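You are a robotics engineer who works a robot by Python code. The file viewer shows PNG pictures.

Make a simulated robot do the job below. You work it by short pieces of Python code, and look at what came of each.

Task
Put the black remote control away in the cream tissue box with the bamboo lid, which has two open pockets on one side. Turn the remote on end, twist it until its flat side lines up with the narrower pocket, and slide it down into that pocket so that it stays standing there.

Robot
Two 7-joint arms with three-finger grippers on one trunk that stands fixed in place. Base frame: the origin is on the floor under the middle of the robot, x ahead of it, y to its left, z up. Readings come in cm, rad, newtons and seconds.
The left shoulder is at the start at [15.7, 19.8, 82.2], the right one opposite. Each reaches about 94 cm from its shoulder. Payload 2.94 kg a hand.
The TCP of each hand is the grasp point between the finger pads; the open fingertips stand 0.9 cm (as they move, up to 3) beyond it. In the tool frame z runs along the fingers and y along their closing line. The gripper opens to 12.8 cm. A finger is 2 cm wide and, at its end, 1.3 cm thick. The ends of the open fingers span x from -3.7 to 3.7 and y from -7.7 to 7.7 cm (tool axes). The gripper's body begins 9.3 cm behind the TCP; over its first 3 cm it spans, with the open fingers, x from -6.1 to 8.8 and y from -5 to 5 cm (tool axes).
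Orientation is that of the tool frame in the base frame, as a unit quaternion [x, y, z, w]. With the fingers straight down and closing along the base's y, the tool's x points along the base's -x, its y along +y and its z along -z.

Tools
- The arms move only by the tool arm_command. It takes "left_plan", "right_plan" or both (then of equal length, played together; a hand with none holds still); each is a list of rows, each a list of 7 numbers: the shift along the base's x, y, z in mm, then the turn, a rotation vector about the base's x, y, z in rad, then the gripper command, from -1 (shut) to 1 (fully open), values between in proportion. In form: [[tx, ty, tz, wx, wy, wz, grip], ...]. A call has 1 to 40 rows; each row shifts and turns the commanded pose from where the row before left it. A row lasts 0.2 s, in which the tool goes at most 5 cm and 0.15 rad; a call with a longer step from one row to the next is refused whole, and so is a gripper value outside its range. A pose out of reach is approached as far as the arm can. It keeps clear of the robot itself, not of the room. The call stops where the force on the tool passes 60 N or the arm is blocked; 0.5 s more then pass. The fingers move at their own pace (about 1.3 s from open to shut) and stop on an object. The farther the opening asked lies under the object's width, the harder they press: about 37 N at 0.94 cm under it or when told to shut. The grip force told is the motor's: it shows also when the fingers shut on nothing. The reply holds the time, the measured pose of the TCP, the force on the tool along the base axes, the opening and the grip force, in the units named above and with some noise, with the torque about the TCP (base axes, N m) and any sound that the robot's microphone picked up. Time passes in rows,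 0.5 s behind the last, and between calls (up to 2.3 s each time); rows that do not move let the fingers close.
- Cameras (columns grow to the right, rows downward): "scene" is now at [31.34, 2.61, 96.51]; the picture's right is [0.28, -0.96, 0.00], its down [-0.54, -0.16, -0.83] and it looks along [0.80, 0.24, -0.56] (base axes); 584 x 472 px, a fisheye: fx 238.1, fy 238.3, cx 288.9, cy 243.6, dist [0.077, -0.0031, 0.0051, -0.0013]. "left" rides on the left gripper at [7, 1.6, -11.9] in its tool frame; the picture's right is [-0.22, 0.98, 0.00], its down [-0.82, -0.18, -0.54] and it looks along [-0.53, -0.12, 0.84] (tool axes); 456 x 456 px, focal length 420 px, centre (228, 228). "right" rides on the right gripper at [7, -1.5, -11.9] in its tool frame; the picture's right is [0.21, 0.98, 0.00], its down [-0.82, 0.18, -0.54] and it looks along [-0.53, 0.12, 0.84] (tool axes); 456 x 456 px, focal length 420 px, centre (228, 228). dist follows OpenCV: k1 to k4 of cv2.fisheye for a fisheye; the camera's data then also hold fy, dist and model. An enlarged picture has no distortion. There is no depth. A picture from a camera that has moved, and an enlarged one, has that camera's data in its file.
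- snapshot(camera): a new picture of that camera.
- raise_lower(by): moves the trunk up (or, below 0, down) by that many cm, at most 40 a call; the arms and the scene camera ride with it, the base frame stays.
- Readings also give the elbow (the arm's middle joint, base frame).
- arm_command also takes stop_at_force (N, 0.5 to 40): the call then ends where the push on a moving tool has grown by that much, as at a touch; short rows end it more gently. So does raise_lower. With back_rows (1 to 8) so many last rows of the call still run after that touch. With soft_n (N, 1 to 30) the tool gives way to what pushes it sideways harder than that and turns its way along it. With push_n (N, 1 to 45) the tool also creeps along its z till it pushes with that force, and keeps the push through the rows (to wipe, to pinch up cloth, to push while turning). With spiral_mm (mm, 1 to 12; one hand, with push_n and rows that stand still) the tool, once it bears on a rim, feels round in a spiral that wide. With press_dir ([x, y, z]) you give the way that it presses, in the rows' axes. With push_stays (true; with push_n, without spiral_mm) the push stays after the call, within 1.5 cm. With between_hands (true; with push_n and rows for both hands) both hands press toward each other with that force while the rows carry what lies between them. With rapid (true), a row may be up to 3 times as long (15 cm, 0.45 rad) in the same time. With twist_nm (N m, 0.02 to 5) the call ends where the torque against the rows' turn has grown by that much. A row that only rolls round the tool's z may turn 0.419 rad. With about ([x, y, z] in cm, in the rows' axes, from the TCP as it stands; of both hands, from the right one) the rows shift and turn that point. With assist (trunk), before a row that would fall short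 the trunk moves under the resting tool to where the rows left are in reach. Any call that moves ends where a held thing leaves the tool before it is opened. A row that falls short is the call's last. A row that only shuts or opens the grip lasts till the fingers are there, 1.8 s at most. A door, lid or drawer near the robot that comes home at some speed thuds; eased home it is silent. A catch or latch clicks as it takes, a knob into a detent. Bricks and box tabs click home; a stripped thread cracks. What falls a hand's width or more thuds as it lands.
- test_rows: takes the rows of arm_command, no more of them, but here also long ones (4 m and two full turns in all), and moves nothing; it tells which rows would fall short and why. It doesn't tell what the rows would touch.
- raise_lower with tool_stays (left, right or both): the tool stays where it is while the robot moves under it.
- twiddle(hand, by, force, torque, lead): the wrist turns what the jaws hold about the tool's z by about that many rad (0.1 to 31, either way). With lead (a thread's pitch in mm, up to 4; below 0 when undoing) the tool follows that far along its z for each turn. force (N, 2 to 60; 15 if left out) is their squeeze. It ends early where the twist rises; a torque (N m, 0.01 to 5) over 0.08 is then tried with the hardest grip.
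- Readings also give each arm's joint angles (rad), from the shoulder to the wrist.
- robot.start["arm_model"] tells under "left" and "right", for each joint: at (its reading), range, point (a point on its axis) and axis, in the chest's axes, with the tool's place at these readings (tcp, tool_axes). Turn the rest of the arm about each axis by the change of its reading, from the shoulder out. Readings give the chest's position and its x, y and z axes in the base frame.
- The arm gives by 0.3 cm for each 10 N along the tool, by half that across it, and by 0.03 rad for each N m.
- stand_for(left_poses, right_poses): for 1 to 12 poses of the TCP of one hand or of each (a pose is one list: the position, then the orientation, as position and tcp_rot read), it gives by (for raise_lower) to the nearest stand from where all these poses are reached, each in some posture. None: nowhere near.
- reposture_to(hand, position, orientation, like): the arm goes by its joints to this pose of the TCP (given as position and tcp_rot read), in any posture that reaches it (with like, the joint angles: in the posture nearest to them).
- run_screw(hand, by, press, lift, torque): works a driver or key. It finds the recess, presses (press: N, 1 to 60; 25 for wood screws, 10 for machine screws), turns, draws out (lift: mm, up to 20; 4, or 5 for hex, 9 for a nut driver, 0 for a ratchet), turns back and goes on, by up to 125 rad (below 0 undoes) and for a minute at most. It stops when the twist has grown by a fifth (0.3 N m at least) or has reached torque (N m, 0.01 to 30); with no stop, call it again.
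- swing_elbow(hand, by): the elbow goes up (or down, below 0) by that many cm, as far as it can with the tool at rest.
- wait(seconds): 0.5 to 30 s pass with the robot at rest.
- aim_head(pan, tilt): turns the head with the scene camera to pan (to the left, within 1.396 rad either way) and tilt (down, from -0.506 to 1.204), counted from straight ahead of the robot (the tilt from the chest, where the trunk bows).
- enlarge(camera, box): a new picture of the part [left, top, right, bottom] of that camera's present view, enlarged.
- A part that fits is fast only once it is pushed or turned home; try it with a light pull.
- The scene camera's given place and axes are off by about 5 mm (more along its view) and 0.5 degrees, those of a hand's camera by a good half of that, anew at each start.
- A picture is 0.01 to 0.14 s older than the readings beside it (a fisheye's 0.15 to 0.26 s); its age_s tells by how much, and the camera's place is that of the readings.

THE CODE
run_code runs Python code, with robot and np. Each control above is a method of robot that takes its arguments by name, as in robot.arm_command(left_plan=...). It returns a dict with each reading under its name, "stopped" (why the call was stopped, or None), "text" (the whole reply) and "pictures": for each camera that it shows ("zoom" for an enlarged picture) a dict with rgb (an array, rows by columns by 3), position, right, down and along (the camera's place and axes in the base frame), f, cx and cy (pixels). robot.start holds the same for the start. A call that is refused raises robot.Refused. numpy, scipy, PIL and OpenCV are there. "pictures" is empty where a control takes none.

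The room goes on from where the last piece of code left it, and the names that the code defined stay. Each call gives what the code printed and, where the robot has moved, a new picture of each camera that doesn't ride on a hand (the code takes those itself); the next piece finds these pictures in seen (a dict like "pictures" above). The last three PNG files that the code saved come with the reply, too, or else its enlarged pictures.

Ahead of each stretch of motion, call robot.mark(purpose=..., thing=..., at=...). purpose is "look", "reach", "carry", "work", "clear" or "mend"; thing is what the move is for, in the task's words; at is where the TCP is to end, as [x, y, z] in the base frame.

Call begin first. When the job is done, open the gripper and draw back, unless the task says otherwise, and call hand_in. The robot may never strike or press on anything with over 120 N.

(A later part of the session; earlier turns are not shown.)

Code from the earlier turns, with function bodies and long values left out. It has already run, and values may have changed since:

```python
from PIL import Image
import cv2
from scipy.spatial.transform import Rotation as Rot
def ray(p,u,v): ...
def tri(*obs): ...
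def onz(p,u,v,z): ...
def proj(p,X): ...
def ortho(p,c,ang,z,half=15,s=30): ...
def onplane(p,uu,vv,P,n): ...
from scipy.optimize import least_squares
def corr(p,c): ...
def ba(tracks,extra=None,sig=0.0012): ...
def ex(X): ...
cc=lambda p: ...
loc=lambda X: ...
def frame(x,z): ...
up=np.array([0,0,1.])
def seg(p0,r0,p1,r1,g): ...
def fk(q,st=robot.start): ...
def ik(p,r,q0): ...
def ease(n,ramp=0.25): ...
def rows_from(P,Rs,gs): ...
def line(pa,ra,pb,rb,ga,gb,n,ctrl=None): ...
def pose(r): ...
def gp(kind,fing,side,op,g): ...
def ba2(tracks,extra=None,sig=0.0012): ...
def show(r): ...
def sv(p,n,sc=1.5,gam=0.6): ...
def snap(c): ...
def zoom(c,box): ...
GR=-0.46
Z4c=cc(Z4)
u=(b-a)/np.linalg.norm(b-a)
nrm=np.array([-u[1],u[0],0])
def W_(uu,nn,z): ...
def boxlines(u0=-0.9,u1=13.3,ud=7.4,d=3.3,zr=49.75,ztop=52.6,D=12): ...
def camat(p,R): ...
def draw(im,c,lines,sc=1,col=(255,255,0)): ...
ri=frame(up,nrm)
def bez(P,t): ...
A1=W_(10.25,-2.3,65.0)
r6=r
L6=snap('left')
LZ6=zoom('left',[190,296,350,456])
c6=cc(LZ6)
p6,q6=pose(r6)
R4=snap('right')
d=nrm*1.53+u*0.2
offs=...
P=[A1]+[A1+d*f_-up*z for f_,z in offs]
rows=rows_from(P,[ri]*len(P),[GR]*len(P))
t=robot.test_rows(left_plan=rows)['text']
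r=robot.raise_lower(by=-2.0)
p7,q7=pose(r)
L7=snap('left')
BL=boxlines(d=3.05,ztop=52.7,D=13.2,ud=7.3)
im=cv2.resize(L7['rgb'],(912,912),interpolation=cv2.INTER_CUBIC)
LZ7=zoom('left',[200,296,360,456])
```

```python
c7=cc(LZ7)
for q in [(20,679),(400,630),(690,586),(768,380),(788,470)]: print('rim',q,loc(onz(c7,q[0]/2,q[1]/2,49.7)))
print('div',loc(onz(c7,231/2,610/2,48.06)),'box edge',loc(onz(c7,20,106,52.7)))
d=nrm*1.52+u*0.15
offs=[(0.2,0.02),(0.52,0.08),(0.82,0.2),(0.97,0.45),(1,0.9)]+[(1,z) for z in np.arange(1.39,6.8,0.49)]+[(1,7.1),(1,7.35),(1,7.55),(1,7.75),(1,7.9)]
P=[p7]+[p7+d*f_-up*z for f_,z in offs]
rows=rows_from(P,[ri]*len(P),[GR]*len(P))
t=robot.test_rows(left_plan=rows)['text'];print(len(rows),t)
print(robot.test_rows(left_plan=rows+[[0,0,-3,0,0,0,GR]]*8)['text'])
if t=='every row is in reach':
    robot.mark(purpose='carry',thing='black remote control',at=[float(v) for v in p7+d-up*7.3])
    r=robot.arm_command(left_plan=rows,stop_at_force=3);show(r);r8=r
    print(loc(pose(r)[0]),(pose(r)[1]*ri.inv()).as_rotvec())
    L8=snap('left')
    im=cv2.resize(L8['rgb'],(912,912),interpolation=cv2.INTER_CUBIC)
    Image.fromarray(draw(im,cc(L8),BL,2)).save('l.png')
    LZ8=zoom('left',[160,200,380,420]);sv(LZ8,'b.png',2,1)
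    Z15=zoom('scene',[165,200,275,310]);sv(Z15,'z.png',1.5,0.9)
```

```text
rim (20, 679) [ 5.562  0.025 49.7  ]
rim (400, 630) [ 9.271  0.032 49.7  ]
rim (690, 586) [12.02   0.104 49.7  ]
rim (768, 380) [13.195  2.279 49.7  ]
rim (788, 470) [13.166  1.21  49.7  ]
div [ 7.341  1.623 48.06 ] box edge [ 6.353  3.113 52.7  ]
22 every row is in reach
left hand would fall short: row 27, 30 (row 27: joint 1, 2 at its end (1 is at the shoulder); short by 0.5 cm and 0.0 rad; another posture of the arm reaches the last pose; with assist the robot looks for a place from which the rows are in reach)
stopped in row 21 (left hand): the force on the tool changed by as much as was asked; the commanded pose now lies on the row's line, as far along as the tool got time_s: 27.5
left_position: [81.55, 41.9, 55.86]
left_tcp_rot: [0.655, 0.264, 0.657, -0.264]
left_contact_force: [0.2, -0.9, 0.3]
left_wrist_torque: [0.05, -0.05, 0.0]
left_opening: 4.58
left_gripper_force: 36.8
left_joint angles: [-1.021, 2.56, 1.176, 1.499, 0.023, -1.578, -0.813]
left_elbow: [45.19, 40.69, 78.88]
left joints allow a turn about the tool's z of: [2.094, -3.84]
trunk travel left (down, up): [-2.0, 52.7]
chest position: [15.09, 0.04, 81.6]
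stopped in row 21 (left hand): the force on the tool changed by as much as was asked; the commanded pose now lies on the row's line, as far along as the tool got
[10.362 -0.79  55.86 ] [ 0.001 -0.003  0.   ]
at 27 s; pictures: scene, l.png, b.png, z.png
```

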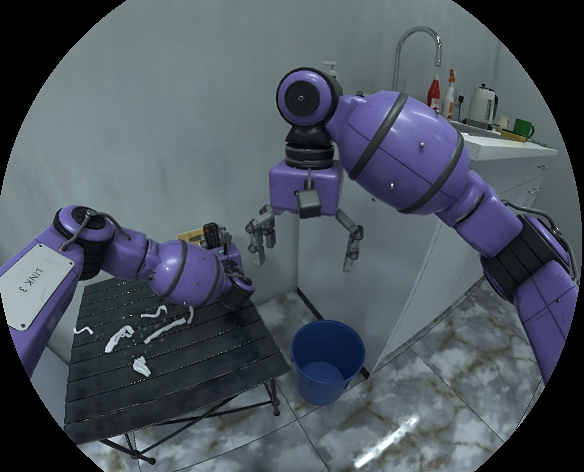

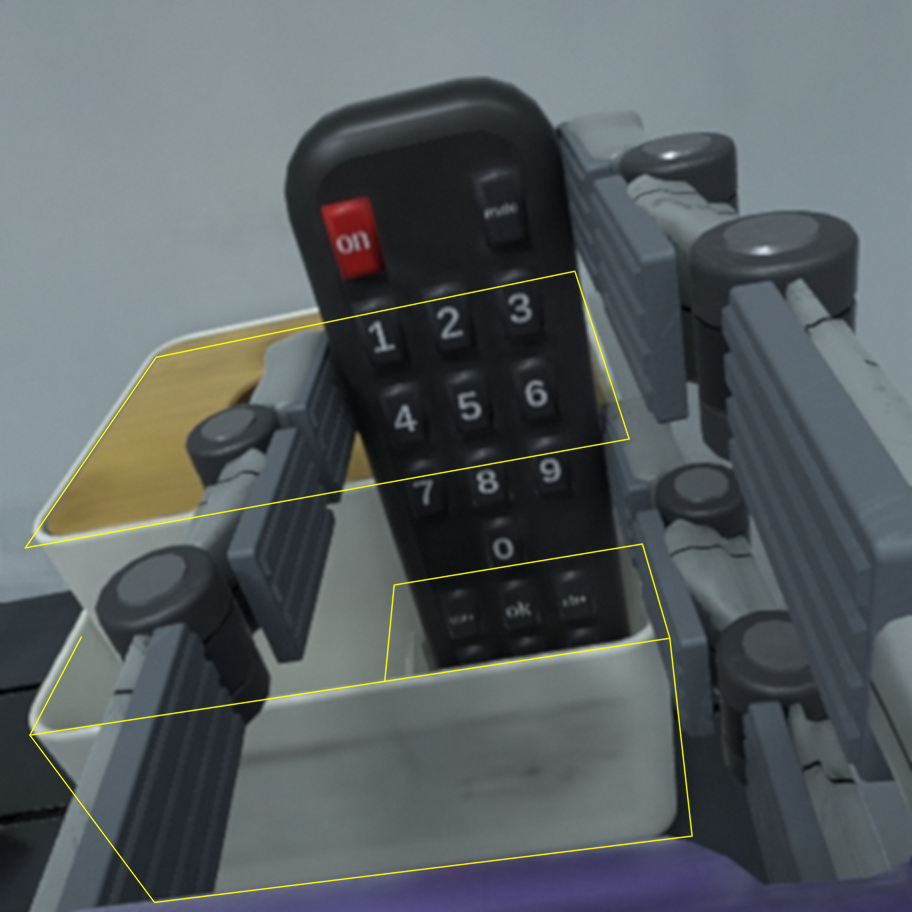

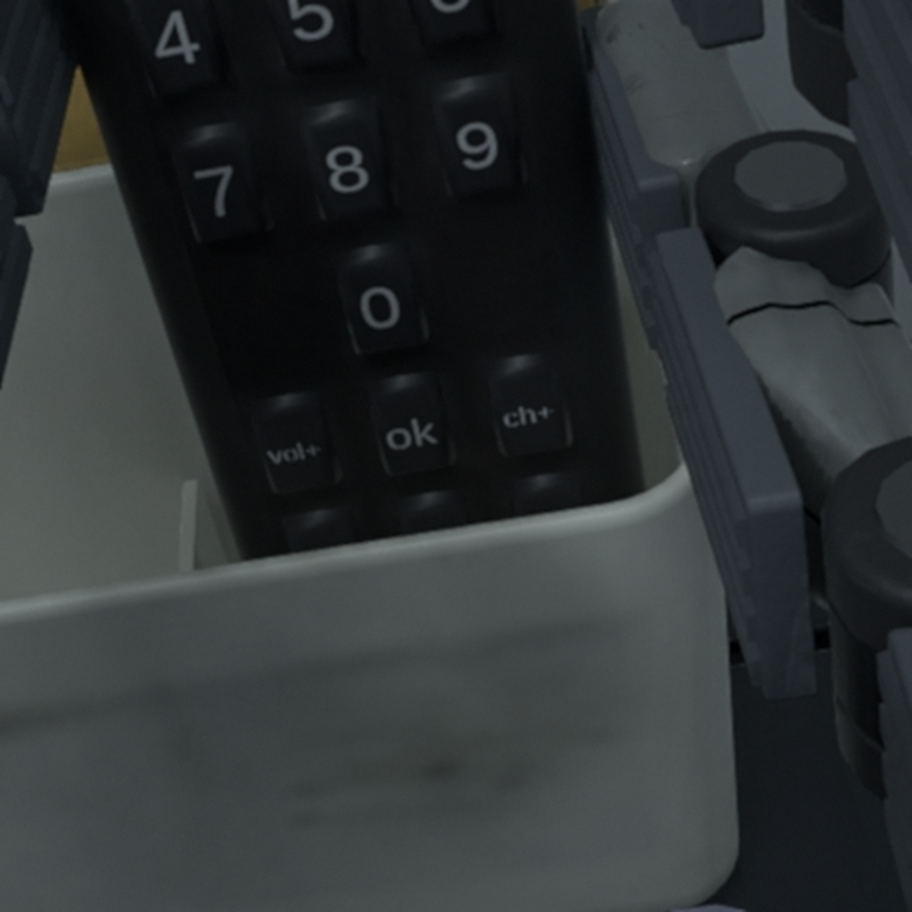

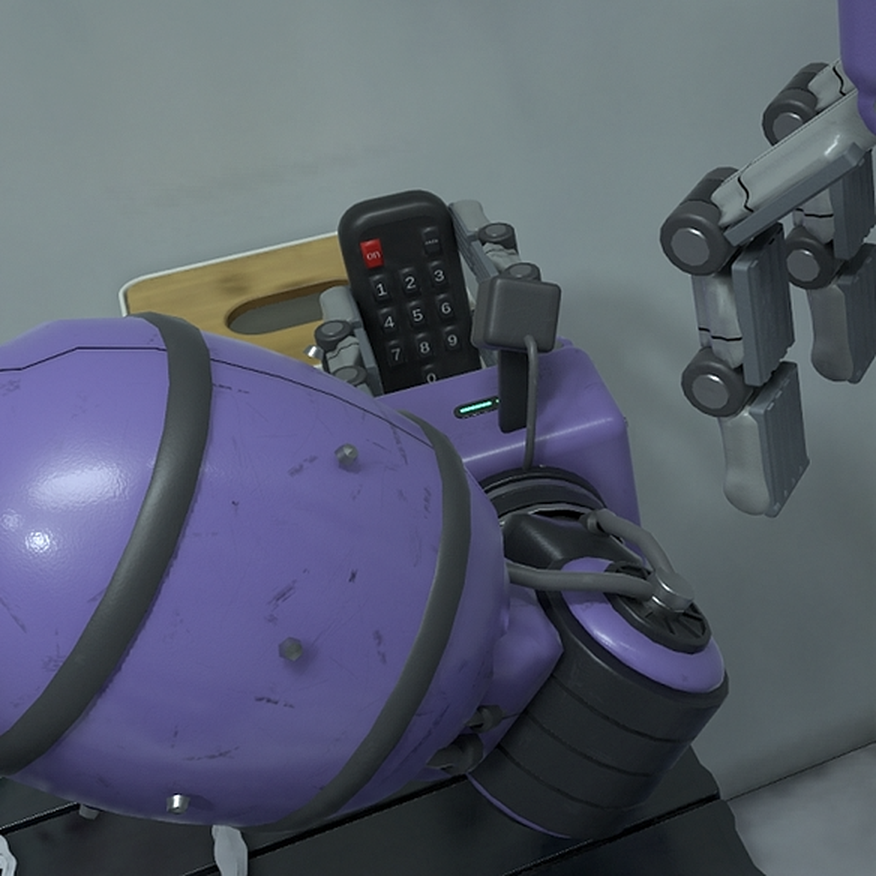

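```python
p8,q8=pose(r8)
E=p8-nrm*9+up*2.0-u*2.0
rows=[[0,0,0,0,0,0,0.0]]+line(p8,ri,E,ri,0.1,1.0,10,ctrl=p8-nrm*6+up*0.8)
t=robot.test_rows(left_plan=rows)['text'];print(t)
if t=='every row is in reach':
    robot.mark(purpose='clear',thing='black remote control',at=[float(v) for v in E])
    r=robot.arm_command(left_plan=rows);show(r);r9=r
    L9=snap('left')
    im=cv2.resize(L9['rgb'],(912,912),interpolation=cv2.INTER_CUBIC)
    Image.fromarray(draw(im,cc(L9),BL,2)).save('l.png')
    Z16=zoom('scene',[140,200,250,310]);sv(Z16,'z.png',1.5,0.9)
```

```text
every row is in reach
None time_s: 30.6
left_position: [73.79, 37.36, 58.0]
left_tcp_rot: [0.654, 0.264, 0.659, -0.261]
left_contact_force: [-0.1, 0.4, -0.6]
left_wrist_torque: [-0.01, 0.01, 0.01]
left_opening: 12.8
left_gripper_force: 0.1
left_joint angles: [-0.932, 2.505, 1.096, 1.845, 0.047, -1.845, -0.787]
left_elbow: [44.41, 42.25, 81.22]
left joints allow a turn about the tool's z of: [2.269, -3.84]
trunk travel left (down, up): [-2.0, 52.7]
chest position: [15.1, 0.04, 81.55]
at 31 s; pictures: scene, l.png, z.png
```

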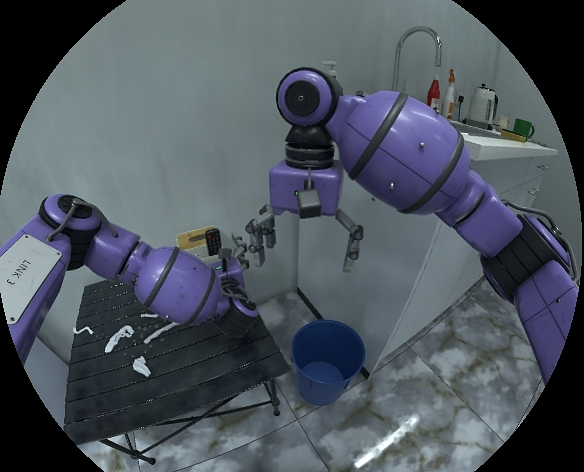

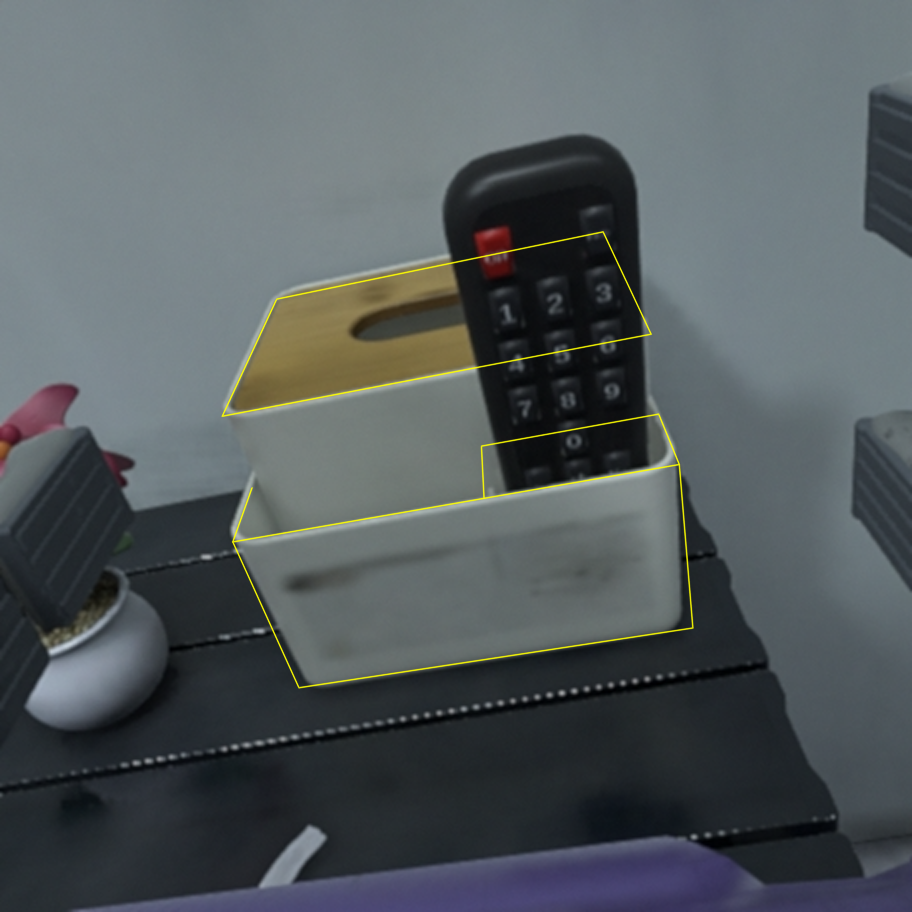

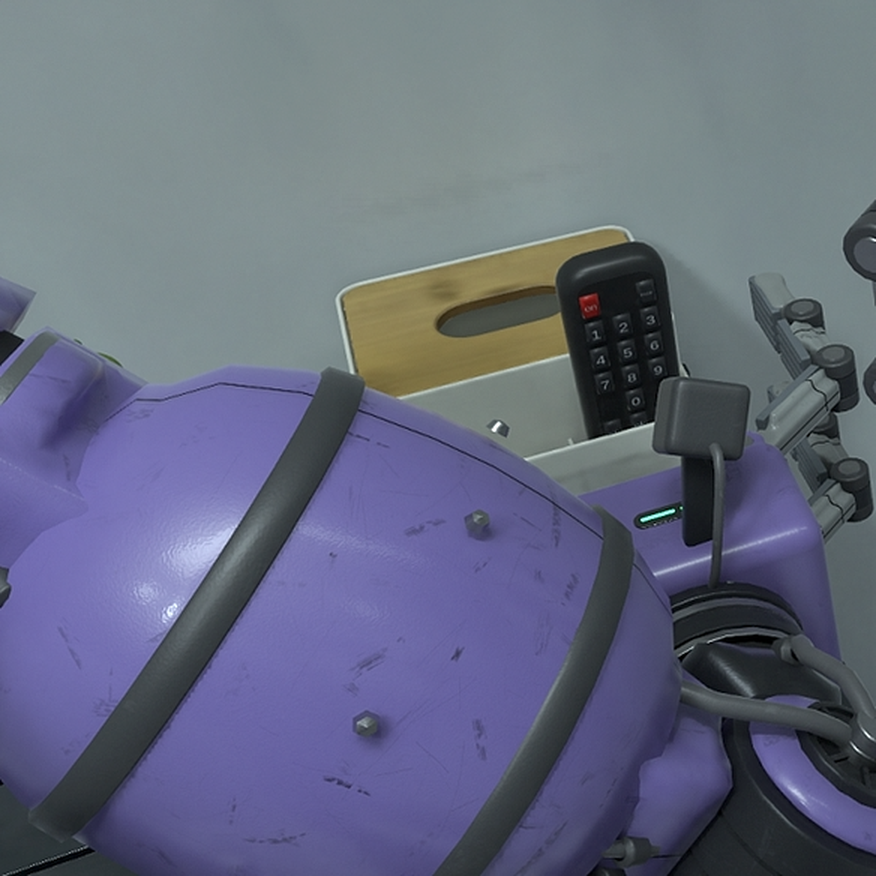

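```python
L10=snap('left');c9=cc(L9)
ob={'on':((-1.2,3.3+1.65),(496,257)),'1':((-1.2,3.3),(507,314)),'2':((0,3.3),(555,304)),'3':((1.2,3.3),(604,293)),'4':((-1.2,1.65),(516,364)),'5':((0,1.65),(562,354)),'6':((1.2,1.65),(608,345)),'7':((-1.2,0),(525,409)),'8':((0,0),(568,400)),'9':((1.2,0),(612,391)),'0':((0,-1.65),(574,442))}
B=np.stack([u,nrm,up],1)
def f(x):
    R=Rot.from_rotvec(x[3:])
    return np.concatenate([proj(c9,W_(*x[:3])+B@R.apply([m[0],0,m[1]]))[0]*2-np.array(px) for m,px in ob.values()])
s_=least_squares(f,[10.2,0.3,53.8,0,0,0]);R_=Rot.from_rotvec(s_.x[3:])
print(s_.x[:3],np.degrees(s_.x[3:]),np.abs(s_.fun).max(),'bottom',s_.x[:3]+R_.apply([0,1.05,-10.65]))
print('picture change',np.abs(L10['rgb'].astype(float)-L9['rgb']).mean())
sv(zoom('left',[100,50,400,350]),'b.png',2,0.9)
```

```text
[10.297 -1.129 53.273] [14.039  0.226  2.121] 0.5922654476623848 bottom [10.169  2.471 43.196]
picture change 0.802032035498102
at 31 s; pictures: b.png
```

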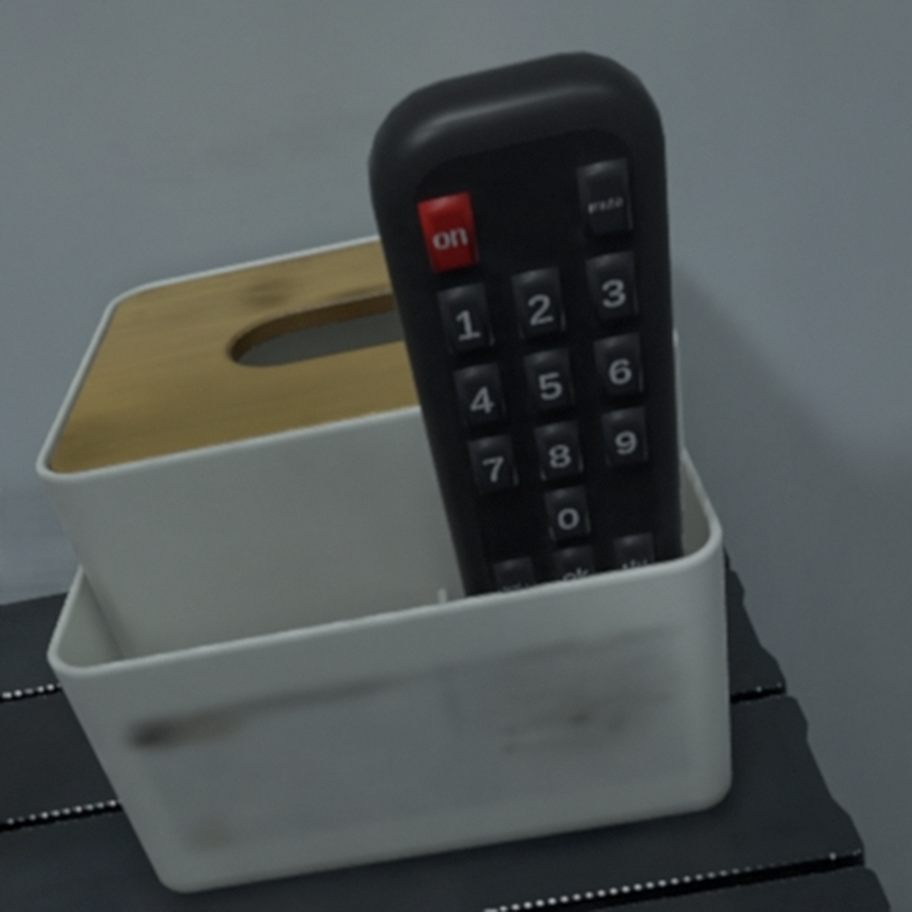

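Request:
hand_in()

```text
Handed in.
```

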